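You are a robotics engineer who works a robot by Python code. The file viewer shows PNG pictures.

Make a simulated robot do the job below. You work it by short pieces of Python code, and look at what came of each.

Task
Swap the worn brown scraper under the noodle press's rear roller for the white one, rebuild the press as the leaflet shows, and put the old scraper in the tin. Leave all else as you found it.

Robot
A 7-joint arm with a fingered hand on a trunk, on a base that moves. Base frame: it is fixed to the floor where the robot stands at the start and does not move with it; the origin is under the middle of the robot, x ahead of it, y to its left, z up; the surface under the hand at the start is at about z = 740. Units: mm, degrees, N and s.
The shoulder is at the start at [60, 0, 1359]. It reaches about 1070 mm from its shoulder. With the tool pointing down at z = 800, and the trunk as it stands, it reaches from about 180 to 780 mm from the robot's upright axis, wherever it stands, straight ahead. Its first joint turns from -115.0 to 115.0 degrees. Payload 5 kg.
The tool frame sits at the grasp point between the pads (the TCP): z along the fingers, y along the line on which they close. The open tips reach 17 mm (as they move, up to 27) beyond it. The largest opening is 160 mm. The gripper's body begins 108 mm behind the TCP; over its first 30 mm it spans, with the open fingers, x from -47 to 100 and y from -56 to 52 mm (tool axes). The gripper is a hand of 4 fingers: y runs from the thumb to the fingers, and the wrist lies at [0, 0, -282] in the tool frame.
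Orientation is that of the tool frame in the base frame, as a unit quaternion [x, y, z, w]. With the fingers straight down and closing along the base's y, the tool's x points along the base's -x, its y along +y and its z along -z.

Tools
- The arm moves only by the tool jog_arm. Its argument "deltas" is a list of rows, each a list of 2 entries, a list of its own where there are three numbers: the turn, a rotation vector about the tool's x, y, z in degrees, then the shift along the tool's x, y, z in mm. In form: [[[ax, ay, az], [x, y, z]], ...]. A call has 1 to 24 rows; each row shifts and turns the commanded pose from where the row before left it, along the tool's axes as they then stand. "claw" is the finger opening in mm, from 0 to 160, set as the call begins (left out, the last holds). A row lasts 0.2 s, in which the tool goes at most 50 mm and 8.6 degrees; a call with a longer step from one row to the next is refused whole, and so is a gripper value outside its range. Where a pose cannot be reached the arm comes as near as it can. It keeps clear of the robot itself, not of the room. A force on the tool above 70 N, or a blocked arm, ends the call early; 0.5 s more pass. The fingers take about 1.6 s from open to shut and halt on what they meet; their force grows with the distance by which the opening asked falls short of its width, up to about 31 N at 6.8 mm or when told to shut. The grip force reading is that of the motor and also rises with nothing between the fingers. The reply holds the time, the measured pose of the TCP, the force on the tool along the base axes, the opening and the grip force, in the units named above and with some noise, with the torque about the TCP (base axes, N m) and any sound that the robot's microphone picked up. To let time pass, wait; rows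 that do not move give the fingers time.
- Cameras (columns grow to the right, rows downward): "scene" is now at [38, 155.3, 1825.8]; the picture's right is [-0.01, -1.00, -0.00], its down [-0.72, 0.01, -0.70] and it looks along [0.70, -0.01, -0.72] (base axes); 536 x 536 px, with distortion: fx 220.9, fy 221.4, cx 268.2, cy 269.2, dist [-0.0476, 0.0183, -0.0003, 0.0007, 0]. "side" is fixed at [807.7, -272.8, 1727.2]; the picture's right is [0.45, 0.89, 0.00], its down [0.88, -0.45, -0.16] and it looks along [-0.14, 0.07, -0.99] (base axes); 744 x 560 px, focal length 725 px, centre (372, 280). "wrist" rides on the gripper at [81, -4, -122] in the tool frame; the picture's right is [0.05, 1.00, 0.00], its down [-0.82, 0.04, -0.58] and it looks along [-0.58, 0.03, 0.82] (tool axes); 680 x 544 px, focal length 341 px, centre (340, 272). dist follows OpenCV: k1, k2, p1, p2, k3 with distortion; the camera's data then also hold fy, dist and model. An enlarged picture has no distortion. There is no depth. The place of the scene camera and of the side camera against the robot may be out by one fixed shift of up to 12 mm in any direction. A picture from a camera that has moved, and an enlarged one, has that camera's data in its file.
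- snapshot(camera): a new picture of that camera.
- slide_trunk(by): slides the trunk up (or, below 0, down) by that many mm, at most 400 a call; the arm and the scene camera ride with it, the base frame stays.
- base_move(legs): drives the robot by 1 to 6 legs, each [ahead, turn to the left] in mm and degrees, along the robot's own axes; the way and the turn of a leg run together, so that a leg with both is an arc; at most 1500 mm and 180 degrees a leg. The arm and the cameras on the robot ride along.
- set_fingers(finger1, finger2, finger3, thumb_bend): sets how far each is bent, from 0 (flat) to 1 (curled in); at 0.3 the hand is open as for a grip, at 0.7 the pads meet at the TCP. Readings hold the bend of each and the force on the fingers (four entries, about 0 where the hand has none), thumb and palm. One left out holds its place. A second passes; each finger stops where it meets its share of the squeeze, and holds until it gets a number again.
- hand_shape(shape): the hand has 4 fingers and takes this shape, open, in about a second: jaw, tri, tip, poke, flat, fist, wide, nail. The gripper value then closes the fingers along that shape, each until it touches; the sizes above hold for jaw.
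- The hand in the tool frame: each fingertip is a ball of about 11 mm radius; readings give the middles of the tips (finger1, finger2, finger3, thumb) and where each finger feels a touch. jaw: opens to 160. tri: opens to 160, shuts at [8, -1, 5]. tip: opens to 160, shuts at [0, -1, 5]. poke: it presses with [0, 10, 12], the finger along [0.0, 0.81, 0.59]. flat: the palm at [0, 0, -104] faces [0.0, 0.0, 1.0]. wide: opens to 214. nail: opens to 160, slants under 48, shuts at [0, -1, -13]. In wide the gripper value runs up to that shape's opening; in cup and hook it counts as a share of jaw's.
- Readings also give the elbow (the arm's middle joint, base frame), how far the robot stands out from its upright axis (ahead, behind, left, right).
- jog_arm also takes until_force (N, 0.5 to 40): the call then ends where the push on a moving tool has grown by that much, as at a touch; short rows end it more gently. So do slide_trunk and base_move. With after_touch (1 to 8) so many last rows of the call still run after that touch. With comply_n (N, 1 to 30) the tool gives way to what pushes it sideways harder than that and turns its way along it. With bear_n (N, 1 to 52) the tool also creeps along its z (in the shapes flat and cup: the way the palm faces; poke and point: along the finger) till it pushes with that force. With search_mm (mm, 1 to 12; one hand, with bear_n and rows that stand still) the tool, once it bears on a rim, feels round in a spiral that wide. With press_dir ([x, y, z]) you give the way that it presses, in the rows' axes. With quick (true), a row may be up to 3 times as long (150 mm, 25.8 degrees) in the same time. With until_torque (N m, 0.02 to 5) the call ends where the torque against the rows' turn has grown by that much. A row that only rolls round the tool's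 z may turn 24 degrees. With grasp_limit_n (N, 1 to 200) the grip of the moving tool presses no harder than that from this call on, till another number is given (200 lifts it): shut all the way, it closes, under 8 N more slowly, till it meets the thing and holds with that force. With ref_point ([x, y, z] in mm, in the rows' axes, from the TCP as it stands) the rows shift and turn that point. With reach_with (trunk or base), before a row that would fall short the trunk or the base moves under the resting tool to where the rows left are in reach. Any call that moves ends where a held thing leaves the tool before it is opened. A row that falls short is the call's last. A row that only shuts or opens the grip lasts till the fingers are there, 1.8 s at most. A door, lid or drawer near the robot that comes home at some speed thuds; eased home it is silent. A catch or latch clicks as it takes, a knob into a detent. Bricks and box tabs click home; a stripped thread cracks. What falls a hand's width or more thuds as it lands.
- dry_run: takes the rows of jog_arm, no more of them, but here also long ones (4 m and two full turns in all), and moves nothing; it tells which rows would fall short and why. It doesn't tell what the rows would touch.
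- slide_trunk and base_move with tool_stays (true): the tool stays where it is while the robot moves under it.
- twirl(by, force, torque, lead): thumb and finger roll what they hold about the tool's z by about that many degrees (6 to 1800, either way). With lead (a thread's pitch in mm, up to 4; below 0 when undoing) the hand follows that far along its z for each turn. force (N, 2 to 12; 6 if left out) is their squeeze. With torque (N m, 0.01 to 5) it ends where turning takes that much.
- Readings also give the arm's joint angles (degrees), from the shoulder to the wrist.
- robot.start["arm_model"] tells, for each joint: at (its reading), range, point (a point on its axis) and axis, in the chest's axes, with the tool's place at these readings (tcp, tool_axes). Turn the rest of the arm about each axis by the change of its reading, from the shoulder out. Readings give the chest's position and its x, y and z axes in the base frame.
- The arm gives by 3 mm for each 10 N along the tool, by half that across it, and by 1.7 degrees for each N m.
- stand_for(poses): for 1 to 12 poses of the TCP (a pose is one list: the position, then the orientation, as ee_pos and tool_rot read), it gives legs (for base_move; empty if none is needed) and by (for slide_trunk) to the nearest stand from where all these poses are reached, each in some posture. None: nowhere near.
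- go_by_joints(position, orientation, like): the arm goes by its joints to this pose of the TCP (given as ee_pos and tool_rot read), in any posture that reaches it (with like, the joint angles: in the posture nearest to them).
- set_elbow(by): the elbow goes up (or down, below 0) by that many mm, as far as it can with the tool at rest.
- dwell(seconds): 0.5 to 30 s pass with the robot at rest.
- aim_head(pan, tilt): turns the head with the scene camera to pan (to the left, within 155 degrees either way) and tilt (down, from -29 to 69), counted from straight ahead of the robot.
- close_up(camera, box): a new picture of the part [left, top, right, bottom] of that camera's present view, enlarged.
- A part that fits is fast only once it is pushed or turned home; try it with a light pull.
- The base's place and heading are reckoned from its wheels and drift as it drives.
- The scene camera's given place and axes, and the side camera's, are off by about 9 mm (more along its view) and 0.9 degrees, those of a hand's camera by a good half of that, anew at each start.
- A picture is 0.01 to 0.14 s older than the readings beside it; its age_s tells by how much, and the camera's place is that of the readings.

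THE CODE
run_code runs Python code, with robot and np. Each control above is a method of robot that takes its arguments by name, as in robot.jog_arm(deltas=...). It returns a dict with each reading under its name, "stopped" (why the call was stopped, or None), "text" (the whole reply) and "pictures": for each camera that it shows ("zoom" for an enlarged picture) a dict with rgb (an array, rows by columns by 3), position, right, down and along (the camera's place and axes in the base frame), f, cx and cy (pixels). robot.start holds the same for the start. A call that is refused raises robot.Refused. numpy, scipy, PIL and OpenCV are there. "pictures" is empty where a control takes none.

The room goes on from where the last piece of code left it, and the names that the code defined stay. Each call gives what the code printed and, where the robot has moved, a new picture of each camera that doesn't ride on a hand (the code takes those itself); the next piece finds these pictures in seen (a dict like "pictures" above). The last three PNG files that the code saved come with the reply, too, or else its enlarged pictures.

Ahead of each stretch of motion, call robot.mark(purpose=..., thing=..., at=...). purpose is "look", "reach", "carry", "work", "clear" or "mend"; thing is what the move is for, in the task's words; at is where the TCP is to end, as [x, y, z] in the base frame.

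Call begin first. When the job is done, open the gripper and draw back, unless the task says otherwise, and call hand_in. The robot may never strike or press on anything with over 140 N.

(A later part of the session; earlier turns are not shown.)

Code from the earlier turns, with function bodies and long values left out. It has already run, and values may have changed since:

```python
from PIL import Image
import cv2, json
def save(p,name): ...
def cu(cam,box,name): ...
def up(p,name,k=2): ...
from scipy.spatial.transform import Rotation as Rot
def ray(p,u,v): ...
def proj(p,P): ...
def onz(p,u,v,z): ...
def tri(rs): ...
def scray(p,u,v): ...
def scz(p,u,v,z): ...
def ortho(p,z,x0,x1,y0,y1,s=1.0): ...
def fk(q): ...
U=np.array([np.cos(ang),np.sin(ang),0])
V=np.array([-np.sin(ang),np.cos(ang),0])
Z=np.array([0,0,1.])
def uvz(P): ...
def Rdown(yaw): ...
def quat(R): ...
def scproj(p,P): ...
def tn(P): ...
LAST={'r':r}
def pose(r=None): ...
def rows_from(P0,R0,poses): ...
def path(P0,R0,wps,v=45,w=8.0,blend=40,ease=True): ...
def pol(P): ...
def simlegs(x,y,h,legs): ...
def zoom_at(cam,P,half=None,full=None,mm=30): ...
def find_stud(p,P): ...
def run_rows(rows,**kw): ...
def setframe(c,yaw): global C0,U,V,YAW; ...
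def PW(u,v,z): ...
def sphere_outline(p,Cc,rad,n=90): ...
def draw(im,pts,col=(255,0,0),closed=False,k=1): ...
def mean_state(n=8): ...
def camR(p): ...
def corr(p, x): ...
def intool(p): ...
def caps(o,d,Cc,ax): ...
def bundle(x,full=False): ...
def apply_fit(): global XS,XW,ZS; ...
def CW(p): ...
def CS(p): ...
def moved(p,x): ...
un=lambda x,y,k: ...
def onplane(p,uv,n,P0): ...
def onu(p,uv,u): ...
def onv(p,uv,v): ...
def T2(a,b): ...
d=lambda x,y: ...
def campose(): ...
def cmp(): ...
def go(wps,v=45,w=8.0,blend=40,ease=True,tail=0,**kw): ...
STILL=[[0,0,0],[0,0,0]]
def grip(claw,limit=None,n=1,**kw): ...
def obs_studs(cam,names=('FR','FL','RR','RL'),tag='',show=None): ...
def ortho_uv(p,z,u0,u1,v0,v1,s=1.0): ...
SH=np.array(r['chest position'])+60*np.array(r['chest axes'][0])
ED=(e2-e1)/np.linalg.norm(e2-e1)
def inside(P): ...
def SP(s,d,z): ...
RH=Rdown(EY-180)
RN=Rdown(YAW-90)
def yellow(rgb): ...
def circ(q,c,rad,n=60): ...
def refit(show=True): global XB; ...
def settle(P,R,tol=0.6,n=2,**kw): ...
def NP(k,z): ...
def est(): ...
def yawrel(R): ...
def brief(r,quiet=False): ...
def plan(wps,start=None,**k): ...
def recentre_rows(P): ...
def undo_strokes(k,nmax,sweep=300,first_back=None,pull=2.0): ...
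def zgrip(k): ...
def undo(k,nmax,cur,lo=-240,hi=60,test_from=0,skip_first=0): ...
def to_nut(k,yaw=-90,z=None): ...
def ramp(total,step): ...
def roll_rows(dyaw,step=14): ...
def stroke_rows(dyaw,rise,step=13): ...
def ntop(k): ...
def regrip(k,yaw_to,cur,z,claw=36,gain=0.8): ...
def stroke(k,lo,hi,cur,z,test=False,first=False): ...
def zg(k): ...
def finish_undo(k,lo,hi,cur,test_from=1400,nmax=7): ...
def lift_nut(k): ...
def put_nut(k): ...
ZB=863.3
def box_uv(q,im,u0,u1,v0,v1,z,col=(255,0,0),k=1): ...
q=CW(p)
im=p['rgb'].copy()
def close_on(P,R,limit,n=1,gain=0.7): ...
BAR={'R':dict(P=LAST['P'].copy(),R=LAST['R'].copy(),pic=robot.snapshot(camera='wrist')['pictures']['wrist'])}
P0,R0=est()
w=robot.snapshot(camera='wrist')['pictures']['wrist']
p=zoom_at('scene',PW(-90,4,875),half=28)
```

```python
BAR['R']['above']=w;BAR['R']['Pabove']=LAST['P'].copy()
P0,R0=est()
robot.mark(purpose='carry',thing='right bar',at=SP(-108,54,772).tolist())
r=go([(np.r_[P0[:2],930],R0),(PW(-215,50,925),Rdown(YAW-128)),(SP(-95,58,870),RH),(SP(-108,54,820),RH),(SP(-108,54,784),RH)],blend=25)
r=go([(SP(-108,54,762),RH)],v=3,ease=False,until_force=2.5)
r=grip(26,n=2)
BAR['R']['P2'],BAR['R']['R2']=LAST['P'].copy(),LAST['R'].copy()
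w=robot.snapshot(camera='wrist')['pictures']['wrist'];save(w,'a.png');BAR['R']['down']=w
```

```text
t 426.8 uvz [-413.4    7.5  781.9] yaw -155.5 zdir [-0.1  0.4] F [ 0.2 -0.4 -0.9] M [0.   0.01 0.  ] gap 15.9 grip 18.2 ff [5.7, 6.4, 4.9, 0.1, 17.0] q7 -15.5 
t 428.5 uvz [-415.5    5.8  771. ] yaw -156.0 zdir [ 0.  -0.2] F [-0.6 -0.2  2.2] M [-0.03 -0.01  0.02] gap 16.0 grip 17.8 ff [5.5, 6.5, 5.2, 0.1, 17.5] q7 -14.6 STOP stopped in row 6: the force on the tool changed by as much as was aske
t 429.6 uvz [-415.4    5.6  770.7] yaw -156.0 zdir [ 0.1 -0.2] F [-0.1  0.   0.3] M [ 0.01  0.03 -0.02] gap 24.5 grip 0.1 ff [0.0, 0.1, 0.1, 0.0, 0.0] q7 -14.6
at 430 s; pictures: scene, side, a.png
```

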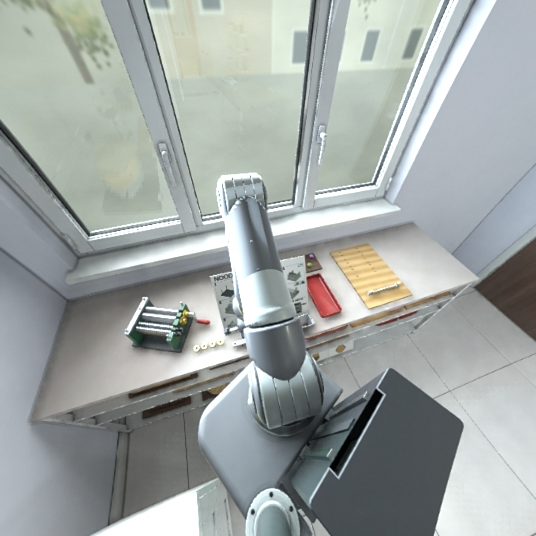

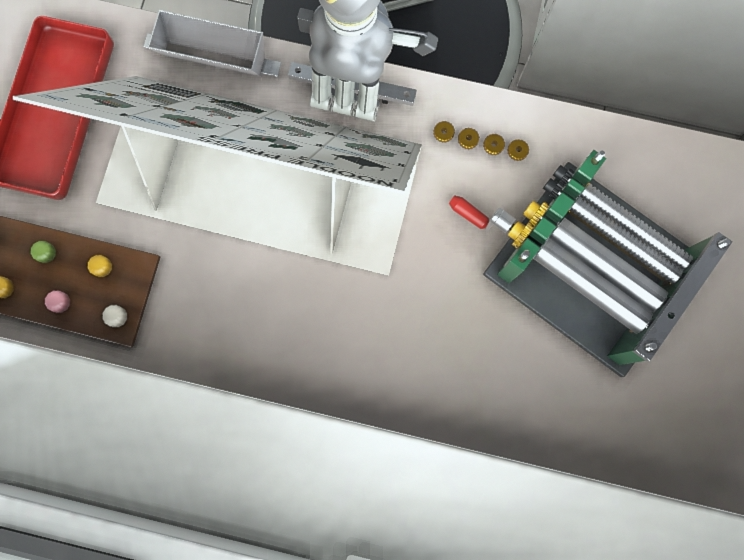

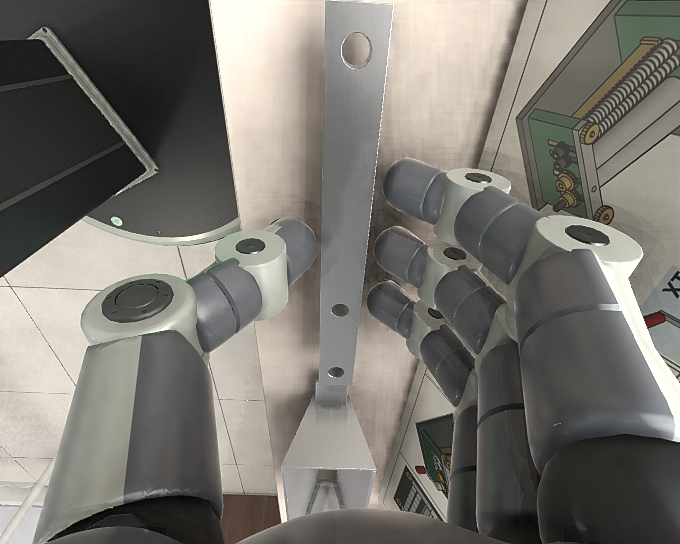

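```python
P0,R0=est()
robot.mark(purpose='clear',thing='right bar',at=(P0+[0,0,50]).tolist())
rows=[STILL]+plan([(P0+[0,0,45],R0),(SP(-60,58,890),RH),(PW(-200,60,930),Rdown(YAW-130)),(PW(90,4,930),RN),(PW(90,4,884),RN)],blend=20)
robot.mark(purpose='reach',thing='left bar',at=PW(90,4,866).tolist())
r=brief(run_rows(rows,claw=36))
p=zoom_at('wrist',PW(90,4,863),mm=85);q=CW(p);im=p['rgb'].copy();box_uv(q,im,80,100,-90,90,ZB);Image.fromarray(im).save('a.png')
```

```text
t 433.9 uvz [ 91.9   3.1 884.6] yaw -90.1 zdir [-0.  -0.1] F [ 0.4 -0.2 -0.3] M [0.01 0.   0.03] gap 34.8 grip 0.0 ff [0.0, 0.0, 0.0, 0.1, 0.1] q7 -41.4
at 434 s; pictures: scene, side, a.png
```

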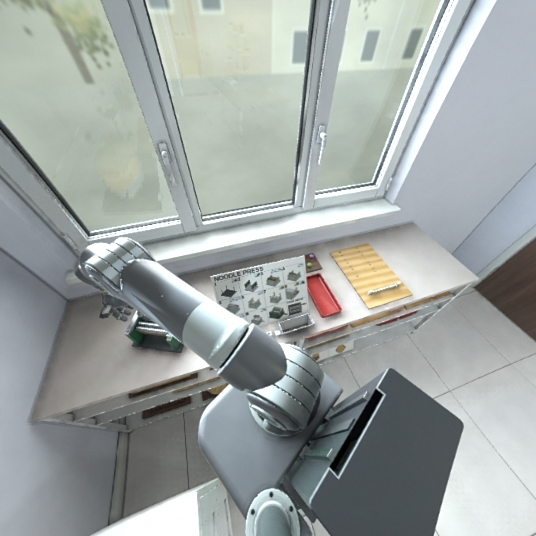

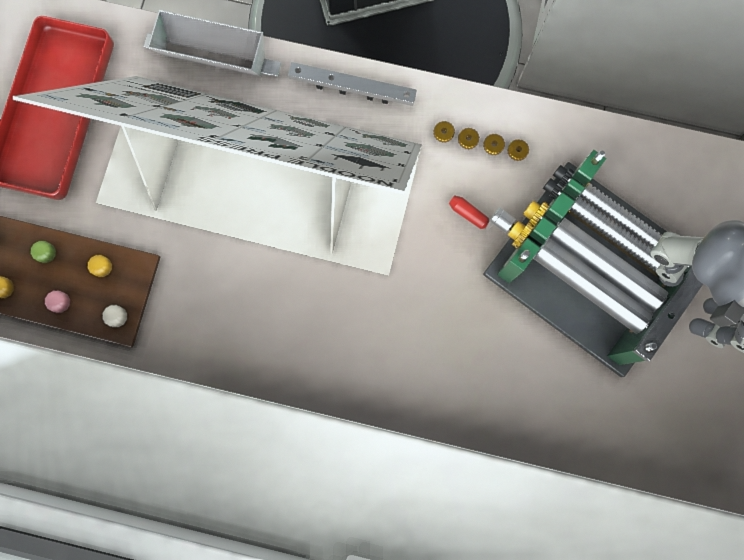

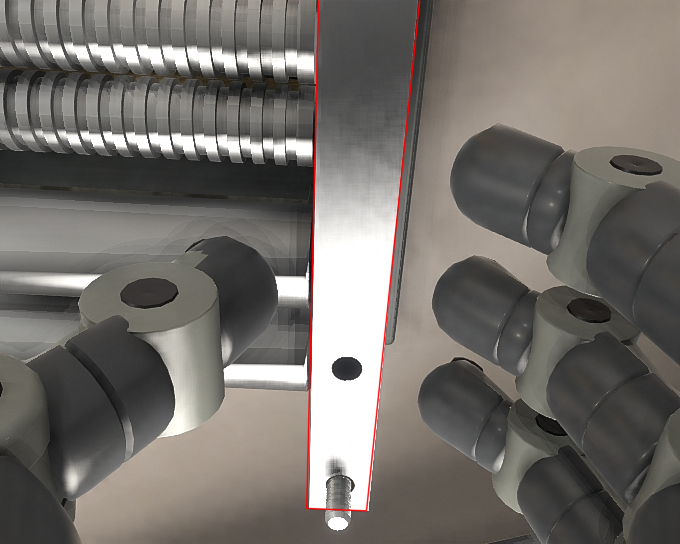

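```python
r=go([(PW(90,4,866.3),RN)],v=10,until_force=5)
r=close_on(PW(90,4,866.3),RN,18,n=3)
BAR['L']=dict(P=LAST['P'].copy(),R=LAST['R'].copy(),pic=robot.snapshot(camera='wrist')['pictures']['wrist'])
ok=12<r['finger_gap']<20
if ok:
    robot.mark(purpose='carry',thing='left bar',at=SP(385,75,771).tolist())
    P0,R0=est()
    r=go([(P0+[0,0,34],R0)],v=4,until_force=12,tail=2)
    w=robot.snapshot(camera='wrist')['pictures']['wrist'];save(w,'a.png');BAR['L']['above']=w;BAR['L']['Pabove']=LAST['P'].copy()
    ok=(not r['stopped']) and -2.5<r['mean force'][2]<-0.7
if ok:
    P0,R0=est()
    r=go([(np.r_[P0[:2],930],R0),(SP(385,78,925),RH),(SP(385,75,840),RH),(SP(385,75,782),RH)],blend=25)
    r=go([(SP(385,75,762),RH)],v=3,ease=False,until_force=2.5)
    r=grip(26,n=2)
    BAR['L']['P2'],BAR['L']['R2']=LAST['P'].copy(),LAST['R'].copy()
    w=robot.snapshot(camera='wrist')['pictures']['wrist'];save(w,'b.png');BAR['L']['down']=w
```

```text
t 435.1 uvz [ 88.6   3.7 865.8] yaw -90.2 zdir [-0.  -0.1] F [-0.2 -1.  -0.5] M [-0.02  0.02  0.  ] gap 34.8 grip 0.1 ff [0.1, 0.1, 0.1, 0.1, 0.0] q7 -40.7 
t 436.4 uvz [ 91.4   3.9 866.6] yaw -89.6 zdir [-0.1  0.4] F [ 0.9 -0.3 -0.1] M [ 0.04 -0.03  0.  ] gap 15.2 grip 18.1 ff [2.8, 3.6, 2.2, 0.0, 6.2] q7 -41.7 
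   touch [[101.0, 34.8, 859.4], [101.1, 4.9, 859.2], [100.6, -25.7, 860.9], [80.6, 3.6, 862.9]]
t 438.9 uvz [ 89.2   3.2 900.6] yaw -89.7 zdir [-0.1  0.4] F [-0.4  0.  -1.6] M [-0.03 -0.02  0.  ] gap 15.6 grip 18.0 ff [5.5, 6.6, 5.5, 0.0, 17.6] q7 -42.4 
t 442.2 uvz [ 45.3 188.3 781.8] yaw -155.7 zdir [ 0.1 -0.3] F [-0.1  0.  -1.6] M [0.   0.03 0.01] gap 15.2 grip 18.0 ff [5.8, 6.0, 5.3, 0.1, 17.1] q7 30.1 
t 443.9 uvz [ 47.2 189.8 772. ] yaw -155.8 zdir [ 0.2 -0.3] F [-0.   0.2 -1. ] M [ 0.03 -0.    0.03] gap 15.5 grip 18.0 ff [6.1, 6.3, 5.4, 0.1, 18.0] q7 30.3 STOP stopped in row 6: the force on the tool changed by as much as was aske
t 445.0 uvz [ 46.6 188.4 770.5] yaw -156.0 zdir [0.2 0. ] F [-0.1  0.2  0.3] M [-0.    0.01 -0.01] gap 24.8 grip 0.0 ff [0.0, 0.0, 0.0, 0.0, 0.1] q7 30.2
at 445 s; pictures: scene, side, a.png, b.png
```

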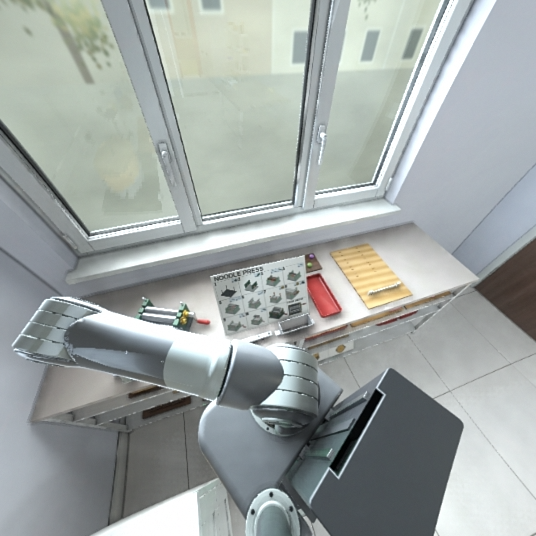

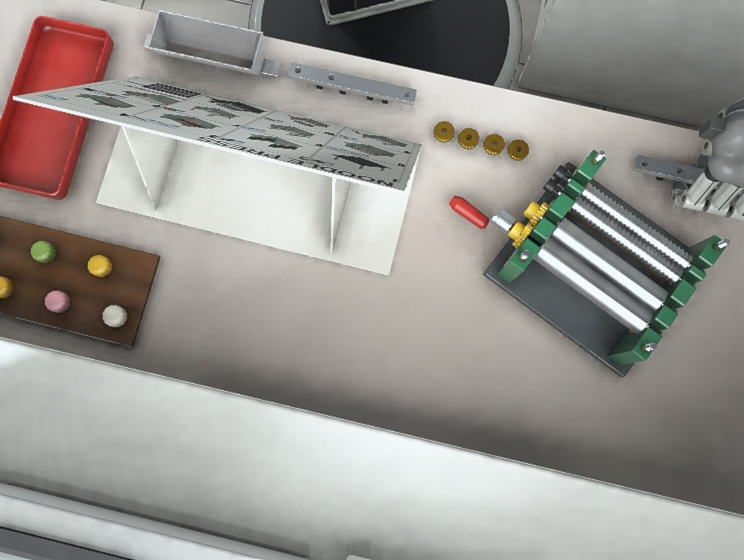

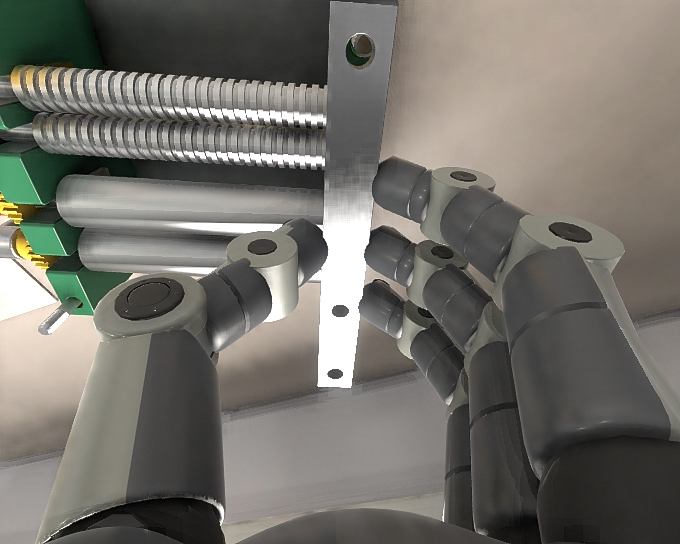

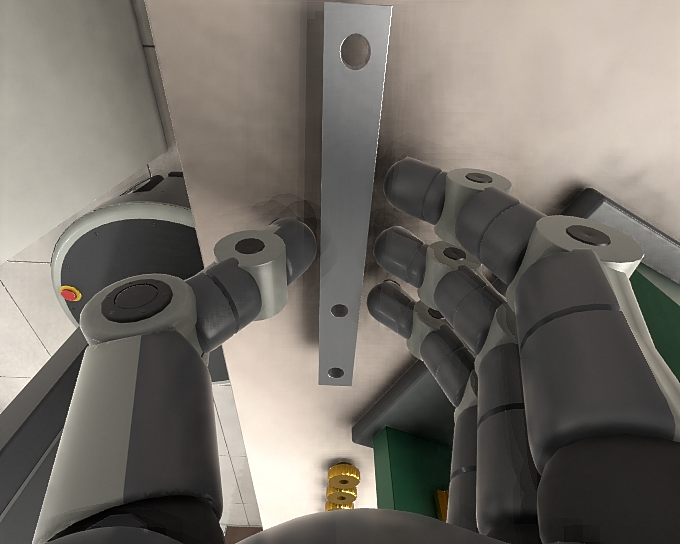

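```python
ZA=829.5
def Rtilt(theta,phi,yaw=180):
    R=Rot.from_rotvec(U*np.radians(theta)).as_matrix()@Rdown(YAW+yaw)
    ax=R[:,1]*np.sign(np.cross(R[:,1],R[:,2])@U)
    return Rot.from_rotvec(ax*np.radians(phi)).as_matrix()@R
def at_roller(c,R,z0=11,back=0): return np.array(c)-R[:,2]*(z0+back)
RG=Rtilt(50,7);print(np.array([U,V,Z])@RG)
cR=PW(-27,-47,ZA)
Pg=at_roller(cR,RG);Ppre=at_roller(cR,RG,back=10)
print('wrist',uvz(Pg-282*RG[:,2]),np.linalg.norm(Pg-282*RG[:,2]-(SH-[0,0,150])))
P0,R0=est()
wps=[(P0+[0,0,50],R0),(PW(30,150,930),Rdown(YAW-165)),(PW(-10,30,1010),Rtilt(20,4)),(Ppre+[0,0,190],RG)]
d_=robot.dry_run(deltas=rows_from(P0,R0,wps+[(Ppre+[0,0,150],RG),(Pg+[0,0,150],RG),(Pg+[0,0,215],RG)]));print(d_['text'])
p=zoom_at('side',PW(-130,-47,820),mm=50);save(p,'a.png')
```

```text
[[ 0.99 -0.    0.12]
 [-0.09 -0.64  0.76]
 [ 0.08 -0.77 -0.64]]
wrist [ -62.71 -269.78 1016.43] 749.9673502976804
every row is in reach
fingertips at the last pose, as now bent (base frame): [[818.0, 7.0, 1030.0], [790.0, -2.0, 1029.0], [762.0, -13.0, 1027.0], [777.0, 24.0, 1067.0]]
at 445 s; pictures: scene, side, a.png
```

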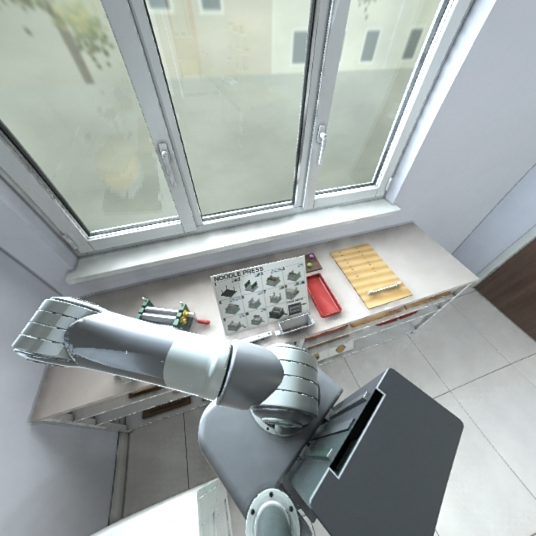

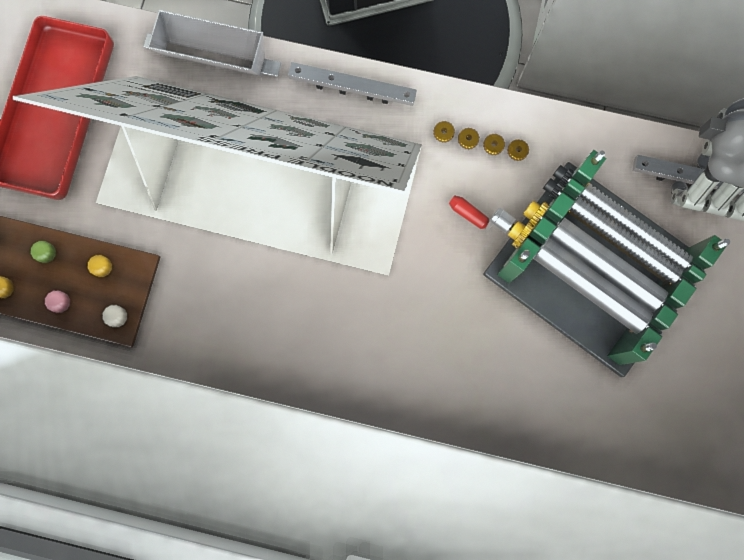

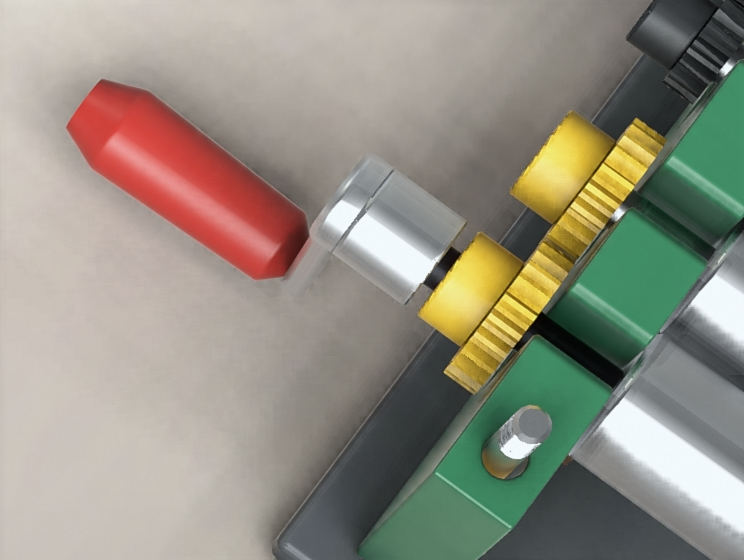

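```python
REF_gear=p
robot.mark(purpose='clear',thing='left bar',at=(P0+[0,0,50]).tolist())
rows=[STILL]+plan(wps,blend=25,w=7)
robot.mark(purpose='reach',thing='rear roller',at=Pg.tolist())
r=brief(run_rows(rows,claw=50));print(r['joint angles'],uvz(r['elbow']),r['chest position'])
def seg_dist(a,b,c):
    a,b,c=map(np.array,(a,b,c));t=np.clip((c-a)@(b-a)/((b-a)@(b-a)),0,1);return np.linalg.norm(a+t*(b-a)-c)
def leaf_clear(r,dz=0):
    P,R=pose(r);W=P-282*R[:,2]+[0,0,dz];E=np.array(r['elbow'])+[0,0,dz]
    c=PW(-232.5,-138.7,1012);return min(seg_dist(E,W,c-k*ED) for k in range(0,420,10))
print('forearm axis to leaflet top, once lowered',leaf_clear(r,-190))
```

```text
t 448.7 uvz [ -30.3  -63.4 1032.7] yaw 174.7 zdir [ 6.9 49.3] F [ 0.1 -0.8 -0.2] M [-0.04 -0.    0.03] gap 49.2 grip 0.0 ff [0.0, 0.1, 0.0, 0.1, 0.0] q7 -6.8 
[10.3, 71.8, -3.9, 45.0, -3.8, 124.1, -6.8] [-296.75    8.2  1354.2 ] [108.0, 120.6, 1271.0]
forearm axis to leaflet top, once lowered 96.88711639637795
at 449 s; pictures: scene, side
```

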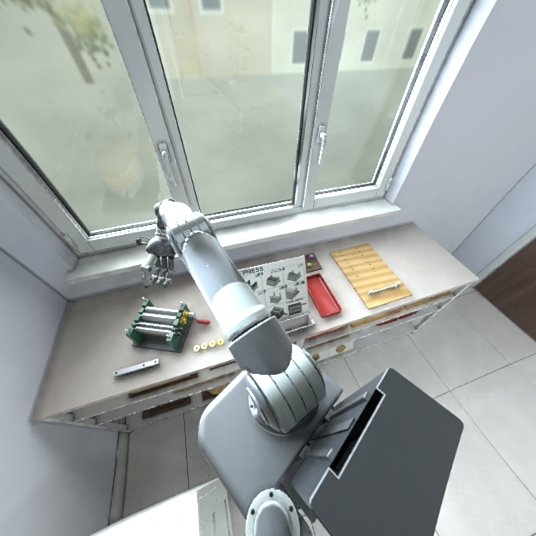

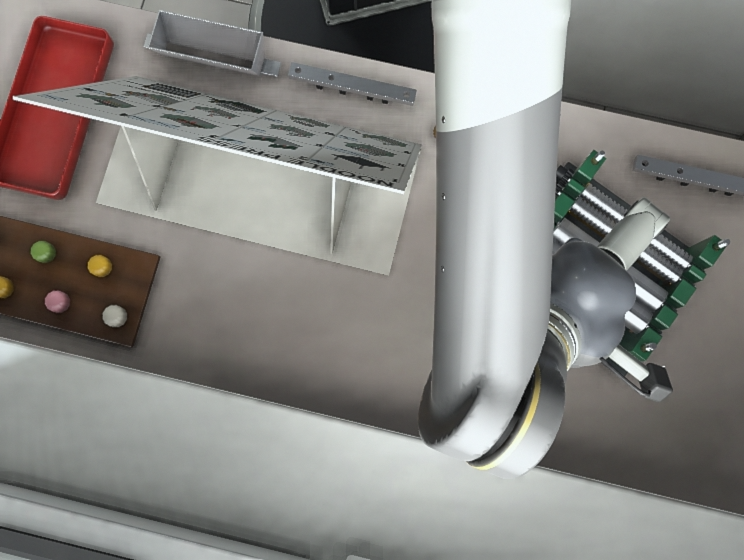

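```python
r=brief(robot.slide_trunk(by=-150));print(r['joint angles'],leaf_clear(r),r['chest position'])
def cyl(q,im,v,z,rad,u0,u1,col=(255,0,0),k=1):
    for u in(u0,u1): draw(im,[proj(q,PW(u,v+rad*np.cos(t),z+rad*np.sin(t))) for t in np.linspace(0,2*np.pi,50)],col,False,k)
    d=uvz(q['position']);dv,dz=d[1]-v,d[2]-z;L=np.hypot(dv,dz);a=np.arctan2(dz,dv);b=np.arccos(rad/L)
    for t in(a+b,a-b): draw(im,[proj(q,PW(u,v+rad*np.cos(t),z+rad*np.sin(t))) for u in np.linspace(u0,u1,8)],col,False,k)
w=robot.snapshot(camera='wrist')['pictures']['wrist']
p=robot.close_up(camera='wrist',box=[170,0,510,400])['pictures']['zoom'];q=CW(p);im=cv2.resize(p['rgb'],None,fx=1.5,fy=1.5,interpolation=cv2.INTER_CUBIC)
cyl(q,im,-47,ZA,16,-79,79,k=1.5);cyl(q,im,-13,ZA,16,-79,79,(0,255,0),k=1.5)
Image.fromarray(im).save('a.png');pr0=q
```

```text
t 451.0 uvz [-29.9 -63.8 883. ] yaw 174.7 zdir [ 6.9 49.3] F [ 0.4 -0.1 -0.1] M [0.02 0.   0.  ] gap 49.2 grip 0.0 ff [0.1, 0.1, 0.0, 0.0, 0.0] q7 -6.9 
[10.3, 72.0, -4.0, 45.0, -3.7, 124.1, -6.9] 131.76171634120337 [108.3, 119.8, 1122.8]
at 451 s; pictures: scene, side, a.png
```

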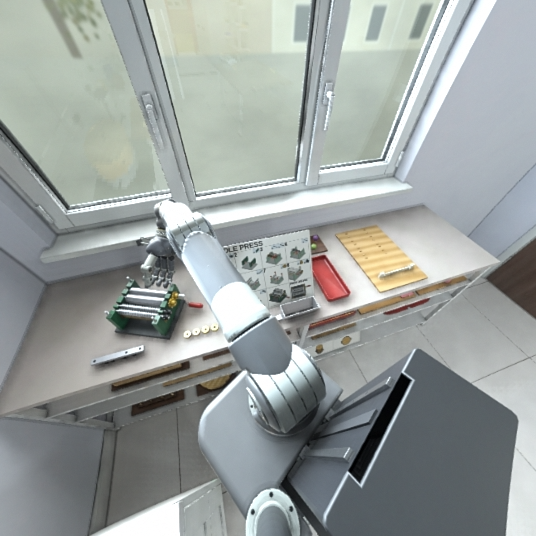

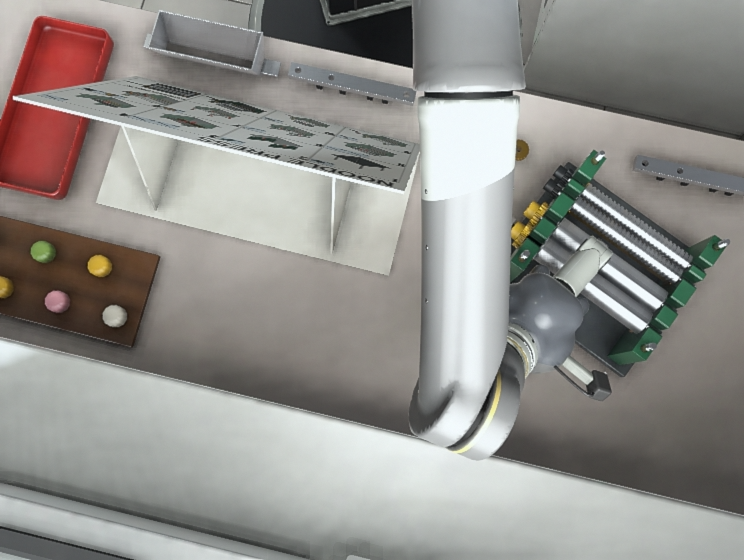

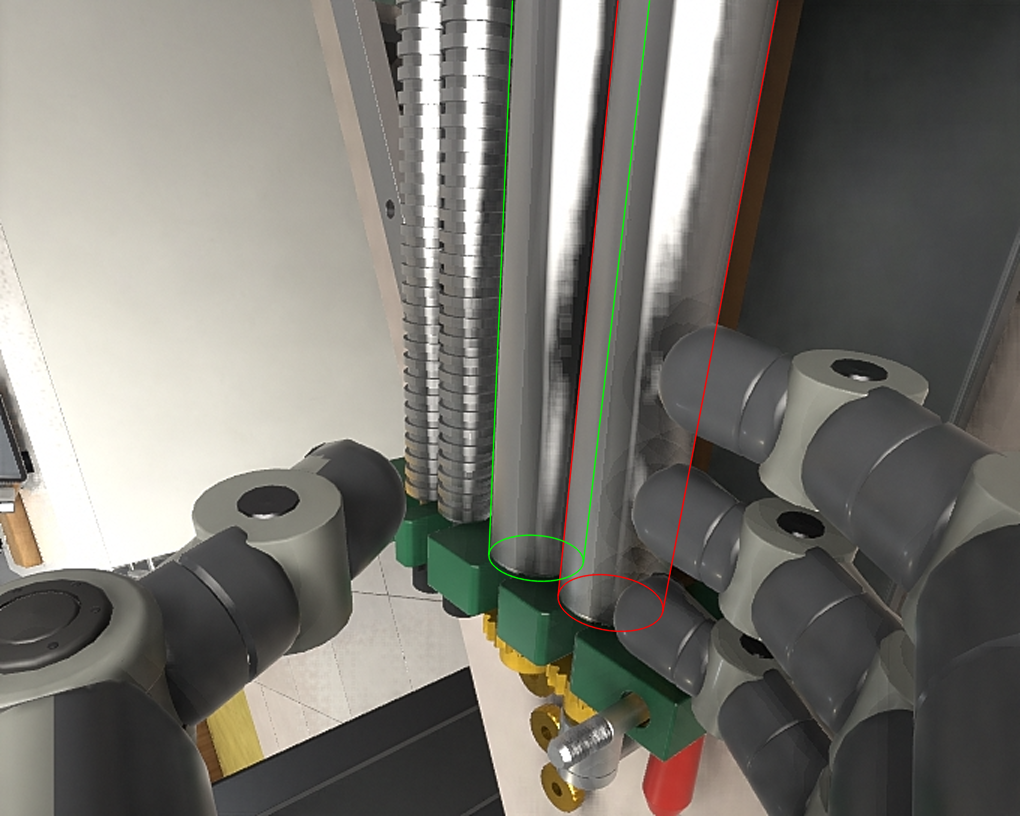

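```python
r=go([(Ppre+[0,0,0],RG),(Pg,RG)],v=8,blend=6,until_force=4)
P,R=est();print('roller centre in tool',R.T@(cR-P),leaf_clear(r))
p=robot.close_up(camera='wrist',box=[190,100,490,400])['pictures']['zoom'];q=CW(p);im=cv2.resize(p['rgb'],None,fx=1.5,fy=1.5,interpolation=cv2.INTER_CUBIC)
cyl(q,im,-47,ZA,16,-77,77,k=1.5)
Image.fromarray(im).save('a.png')
p=zoom_at('scene',PW(-27,-47,840),half=25);up(p,'b.png',1)
```

```text
t 453.5 uvz [-29.4 -55.2 835. ] yaw 174.7 zdir [ 6.8 49.9] F [-0.5  0.4 -0.3] M [ 0.02 -0.02 -0.04] gap 49.2 grip 0.0 ff [0.0, 0.1, 0.0, 0.1, 0.0] q7 -6.1 
roller centre in tool [ 1.18 -0.99  9.99] 99.92122697514917
at 454 s; pictures: scene, side, a.png, b.png
```

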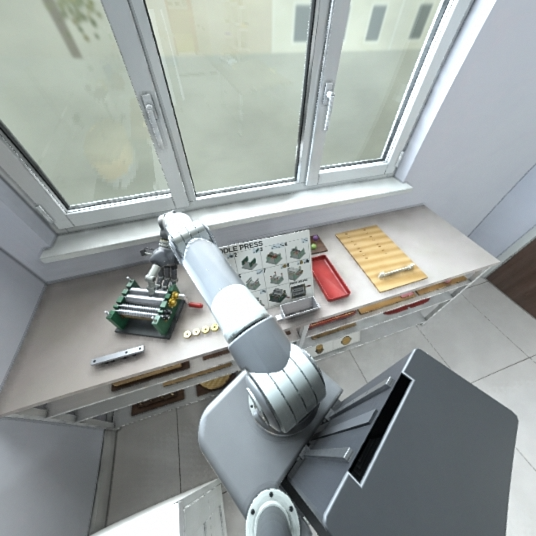

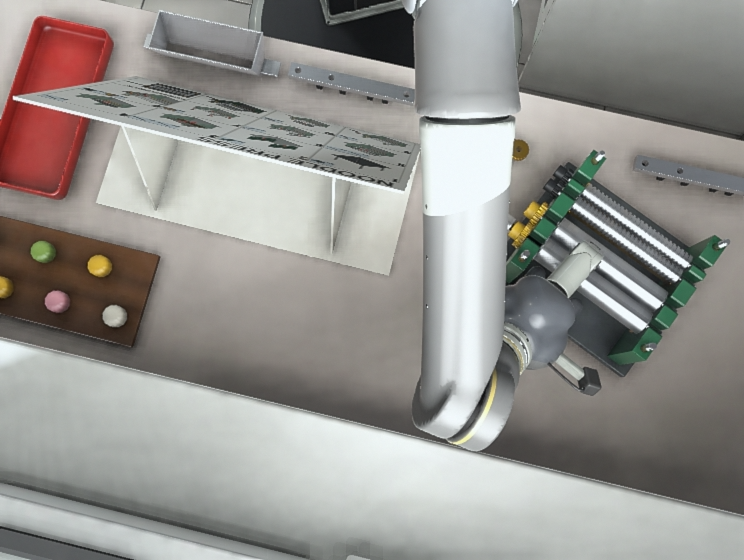

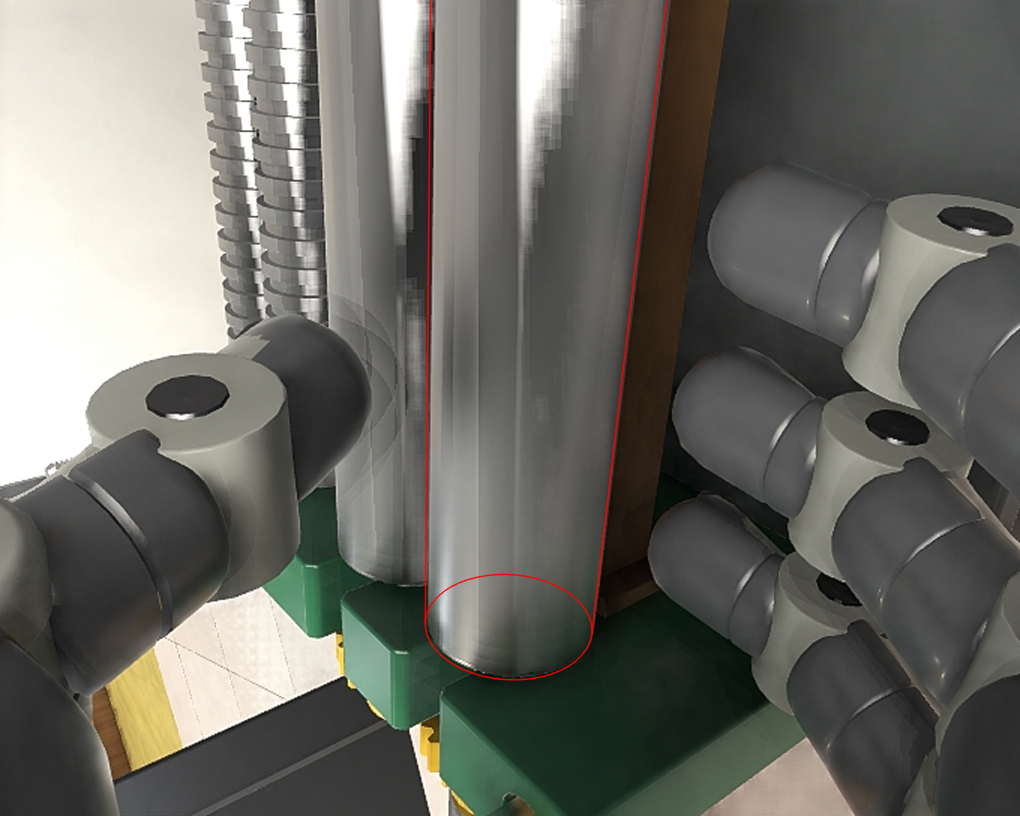

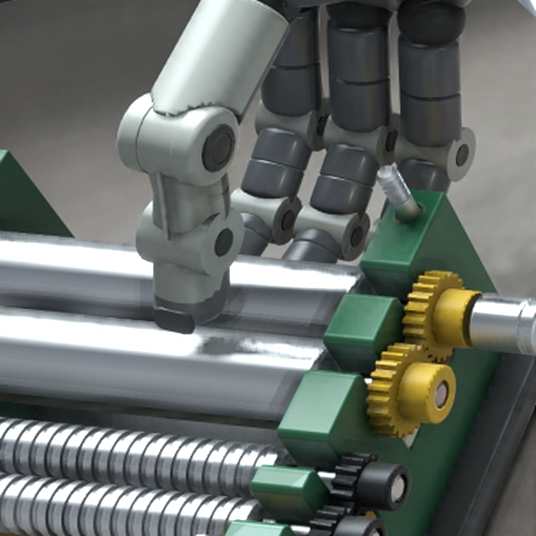

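```python
r=close_on(Pg,RG,28,n=6,gain=0.6)
P,R=est()
for t in r.get('touch',[]):
    if t is not None:
        d=uvz(P+R@np.array(t))-[0,-47,ZA];print('radius %.1f angle %.0f'%(np.hypot(d[1],d[2]),np.degrees(np.arctan2(d[2],d[1]))),t)
ROL={'rear':dict(P=P.copy(),R=R.copy())}
p=robot.close_up(camera='wrist',box=[190,100,490,400])['pictures']['zoom'];q=CW(p);im=p['rgb'].copy();ROL['rear']['pic']=q
cyl(q,im,-47,ZA,16,-77,77)
Image.fromarray(im).save('a.png')
```

```text
t 455.1 uvz [-27.5 -54.8 836.5] yaw 174.3 zdir [ 7.4 49.4] F [ 0.3 -1.1 -0.2] M [-0.   -0.01 -0.07] gap 26.0 grip 27.8 ff [9.0, 8.5, 8.1, 0.1, 23.1] q7 -5.7 
   touch [[3.0, -60.5, 821.3], [-26.6, -57.6, 819.0], [-56.1, -57.7, 818.3], [-26.8, -40.2, 843.8]]
radius 15.8 angle -149 [29.6, 15.3, 9.2]
radius 14.9 angle -135 [-0.2, 15.2, 9.1]
radius 15.5 angle -134 [-29.5, 15.9, 5.7]
radius 15.9 angle 65 [-0.1, -15.0, 6.5]
at 455 s; pictures: scene, side, a.png
```

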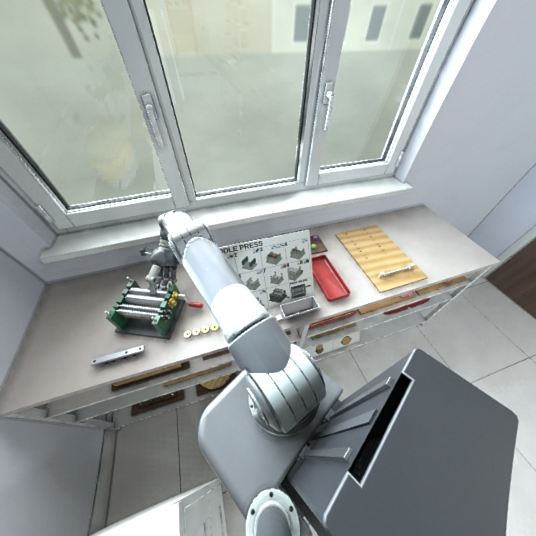

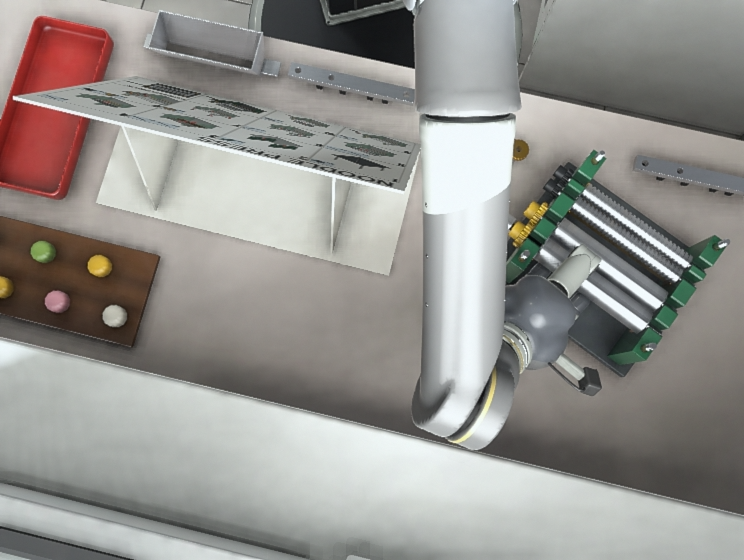

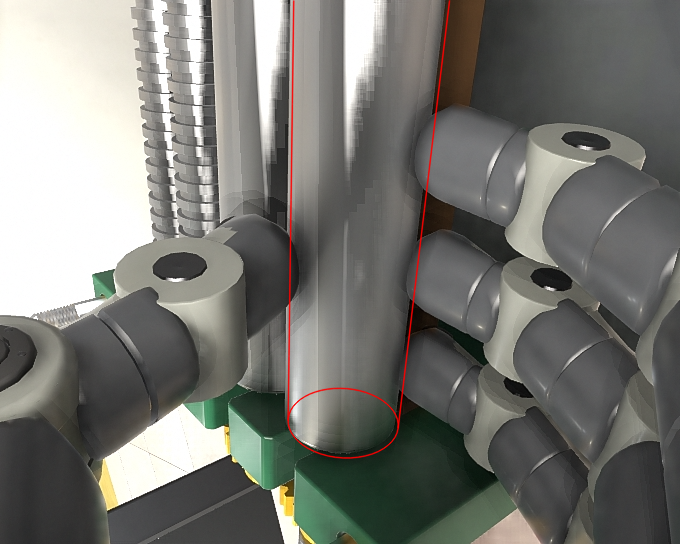

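```python
robot.mark(purpose='carry',thing='rear roller',at=(P+[0,0,65]).tolist())
P0,R0=est()
r=go([(P0+[0,0,14],R0)],v=3,until_force=15,tail=3)
def show_held(name,ref,box=[190,100,490,400],fn='a.png',k=1):
    p=robot.close_up(camera='wrist',box=box)['pictures']['zoom'];im=p['rgb'].copy()
    q=dict(ref);q['f'],q['cx'],q['cy']=p['f'],p['cx'],p['cy']
    if k!=1: im=cv2.resize(im,None,fx=k,fy=k,interpolation=cv2.INTER_CUBIC)
    cyl(q,im,-47 if name=='rear' else -13,ZA,16,-77,77,k=k);Image.fromarray(im).save(fn)
show_held('rear',ROL['rear']['pic'])
p=zoom_at('scene',PW(-100,-47,830),half=25);up(p,'b.png',1)
```

```text
t 457.7 uvz [-29.3 -56.1 850.9] yaw 174.3 zdir [ 7.4 49.5] F [ 0.3  0.  -5.2] M [-0.08 -0.08 -0.04] gap 25.7 grip 27.5 ff [9.0, 8.5, 9.2, 0.0, 20.4] q7 -5.8
at 458 s; pictures: scene, side, a.png, b.png
```

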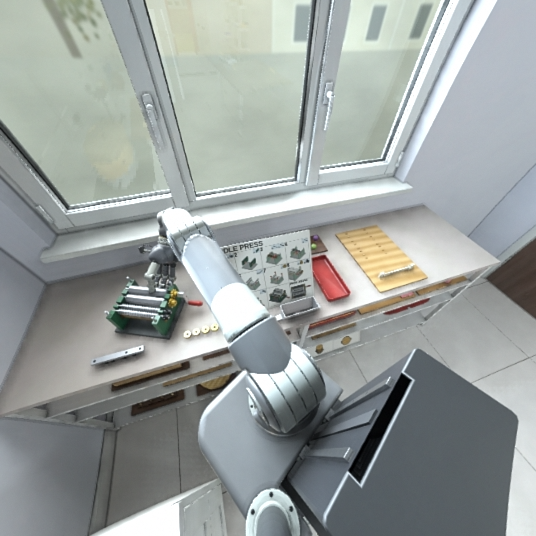

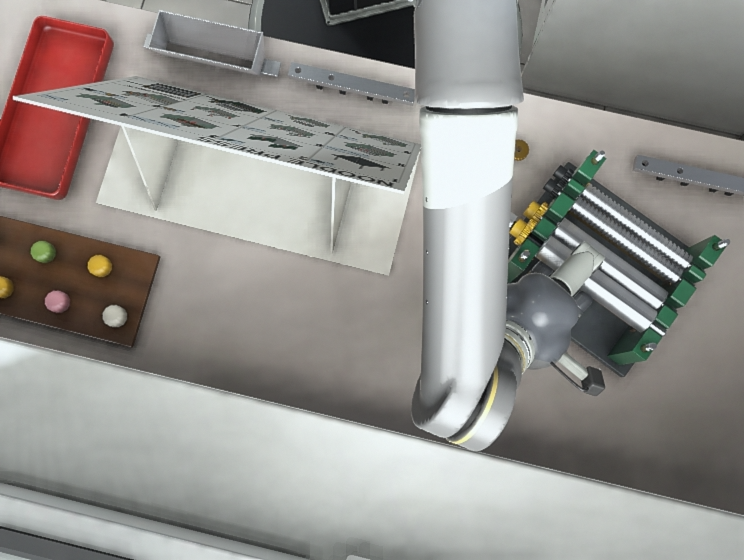

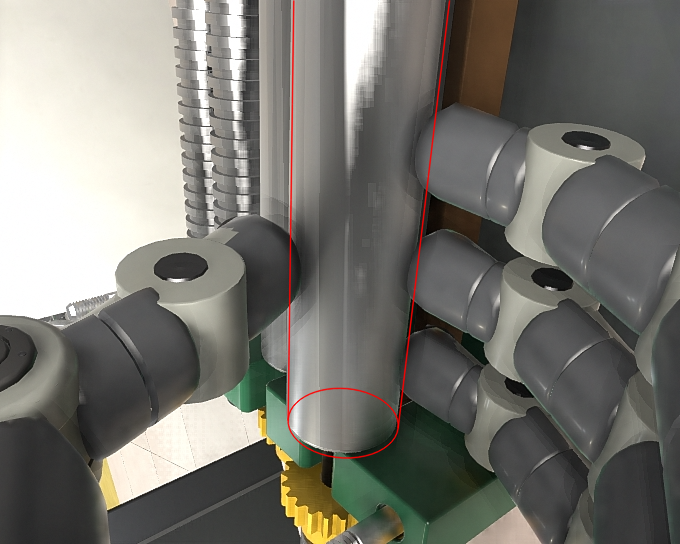

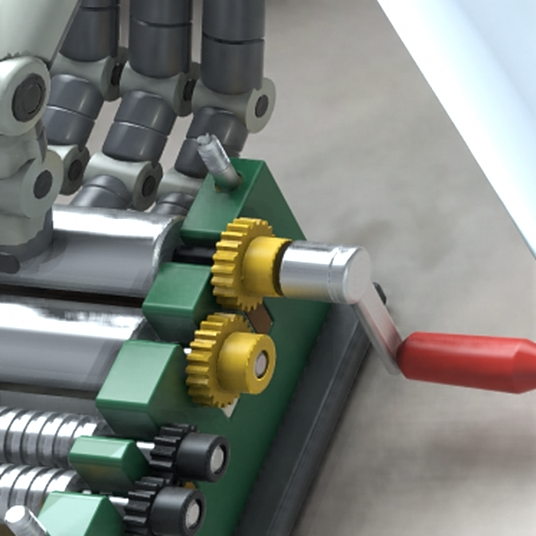

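```python
ROL['rear']['c']=cR.copy()
def held(name,c,rho=0,pitch=0,yaw=0):
    g=ROL[name];Q=Rot.from_rotvec(Z*np.radians(yaw)).as_matrix()@Rot.from_rotvec(V*np.radians(pitch)).as_matrix()@Rot.from_rotvec(-U*np.radians(rho)).as_matrix()
    return np.array(c)+Q@(g['P']-g['c']),Q@g['R']
r=go([held('rear',PW(-27,-47,ZA+34))],v=5,until_force=12)
assert not r['stopped']
robot.mark(purpose='carry',thing='rear roller',at=PW(-10,-180,775).tolist())
r=go([held('rear',PW(-27,-47,ZA+72),8),held('rear',PW(-18,-110,ZA+72),32),held('rear',PW(-10,-170,ZA+50),52)],v=20,w=4.5,blend=12,tail=2)
print(leaf_clear(r))
show_held('rear',ROL['rear']['pic'])
p=zoom_at('scene',PW(-100,-170,860),half=36);up(p,'b.png',1)
```

```text
t 459.2 uvz [-27.8 -54.8 869.4] yaw 174.4 zdir [ 7.2 49.5] F [-1.2  0.8 -5.3] M [-0.07 -0.   -0.02] gap 25.7 grip 28.0 ff [8.7, 8.4, 8.9, 0.0, 20.6] q7 -5.7 
t 460.7 uvz [-24.2 -68.7 913.7] yaw 175.5 zdir [ 7.2 35.3] F [ 0.5 -0.2 -0.3] M [-0.   -0.01  0.  ] gap 3.1 grip 0.1 ff [0.1, 0.0, 0.0, 0.1, 0.0] q7 1.0 STOP stopped in row 6: the held thing left the tool; the commanded pose is 
201.8416224967586
at 461 s; pictures: scene, side, a.png, b.png
```

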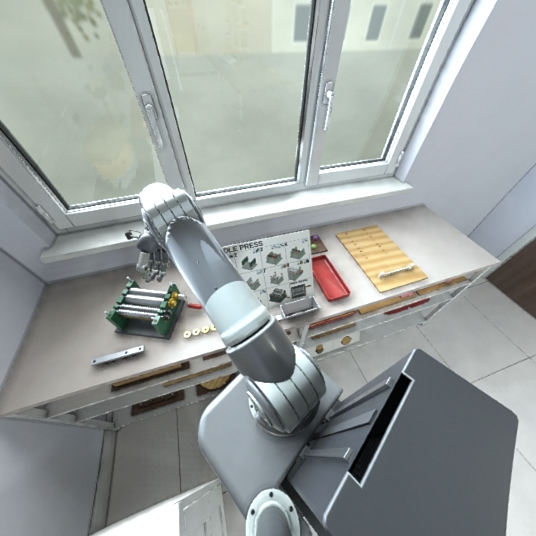

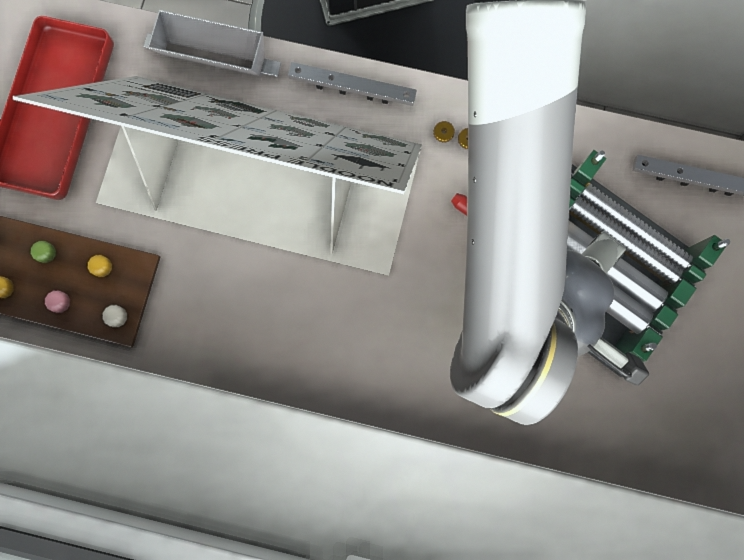

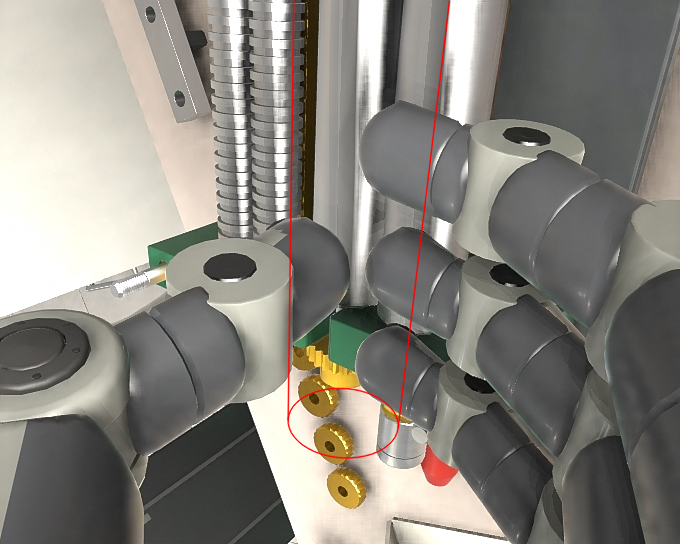

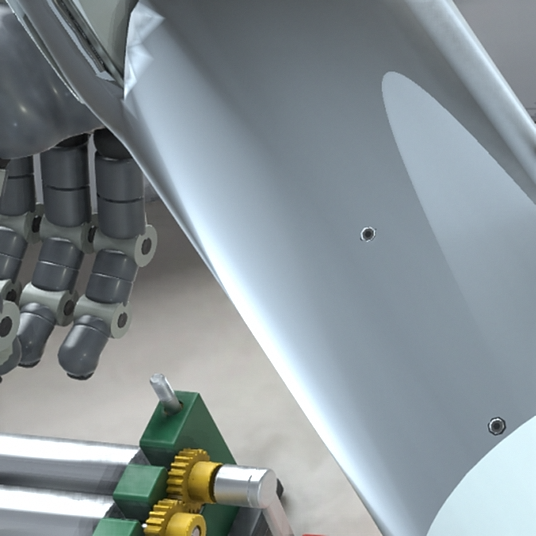

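```python
print(r['text'][-420:]);print(r['joint angles'],r['bend'],r['fingertips'])
w=robot.snapshot(camera='wrist')['pictures']['wrist']
p=robot.close_up(camera='wrist',box=[200,0,560,400])['pictures']['zoom'];q=CW(p);im=cv2.resize(p['rgb'],None,fx=1.3,fy=1.3,interpolation=cv2.INTER_CUBIC)
cyl(q,im,-47,ZA,16,-77,77,k=1.3);Image.fromarray(im).save('a.png')
p=zoom_at('scene',PW(-50,-30,820),half=42);up(p,'b.png',2)
p=zoom_at('side',PW(85,-47,830),mm=40);q=CS(p);im=p['rgb'].copy();cyl(q,im,-47,ZA,16,-77,77);Image.fromarray(im).save('c.png')
```

```text
s z of: [220.0, -200.0]
trunk travel left (down, up): [-732.0, 258.0]
robot x, y, heading: [110.6, 119.5, -13.0]
stands out: [837.0, 302.0, 345.0, 345.0]
chest position: [108.2, 119.7, 1122.7]
chest axes: [[0.9739, -0.2271, -0.0002], [0.2271, 0.9739, 0.0001], [0.0002, -0.0001, 1.0]]
head pan, tilt: [-45.0, 50.1]
stops so far: 1
stopped in row 6: the held thing left the tool; the commanded pose is now the measured one
[5.2, 58.9, -8.3, 59.4, 2.4, 105.3, 1.0] [0.7, 0.68, 0.69, 0.69] [[30.0, 10.0, 5.4], [-0.3, 14.1, 7.5], [-30.0, 13.1, 6.9], [0.4, -13.3, 4.0]]
at 461 s; pictures: a.png, b.png, c.png
```

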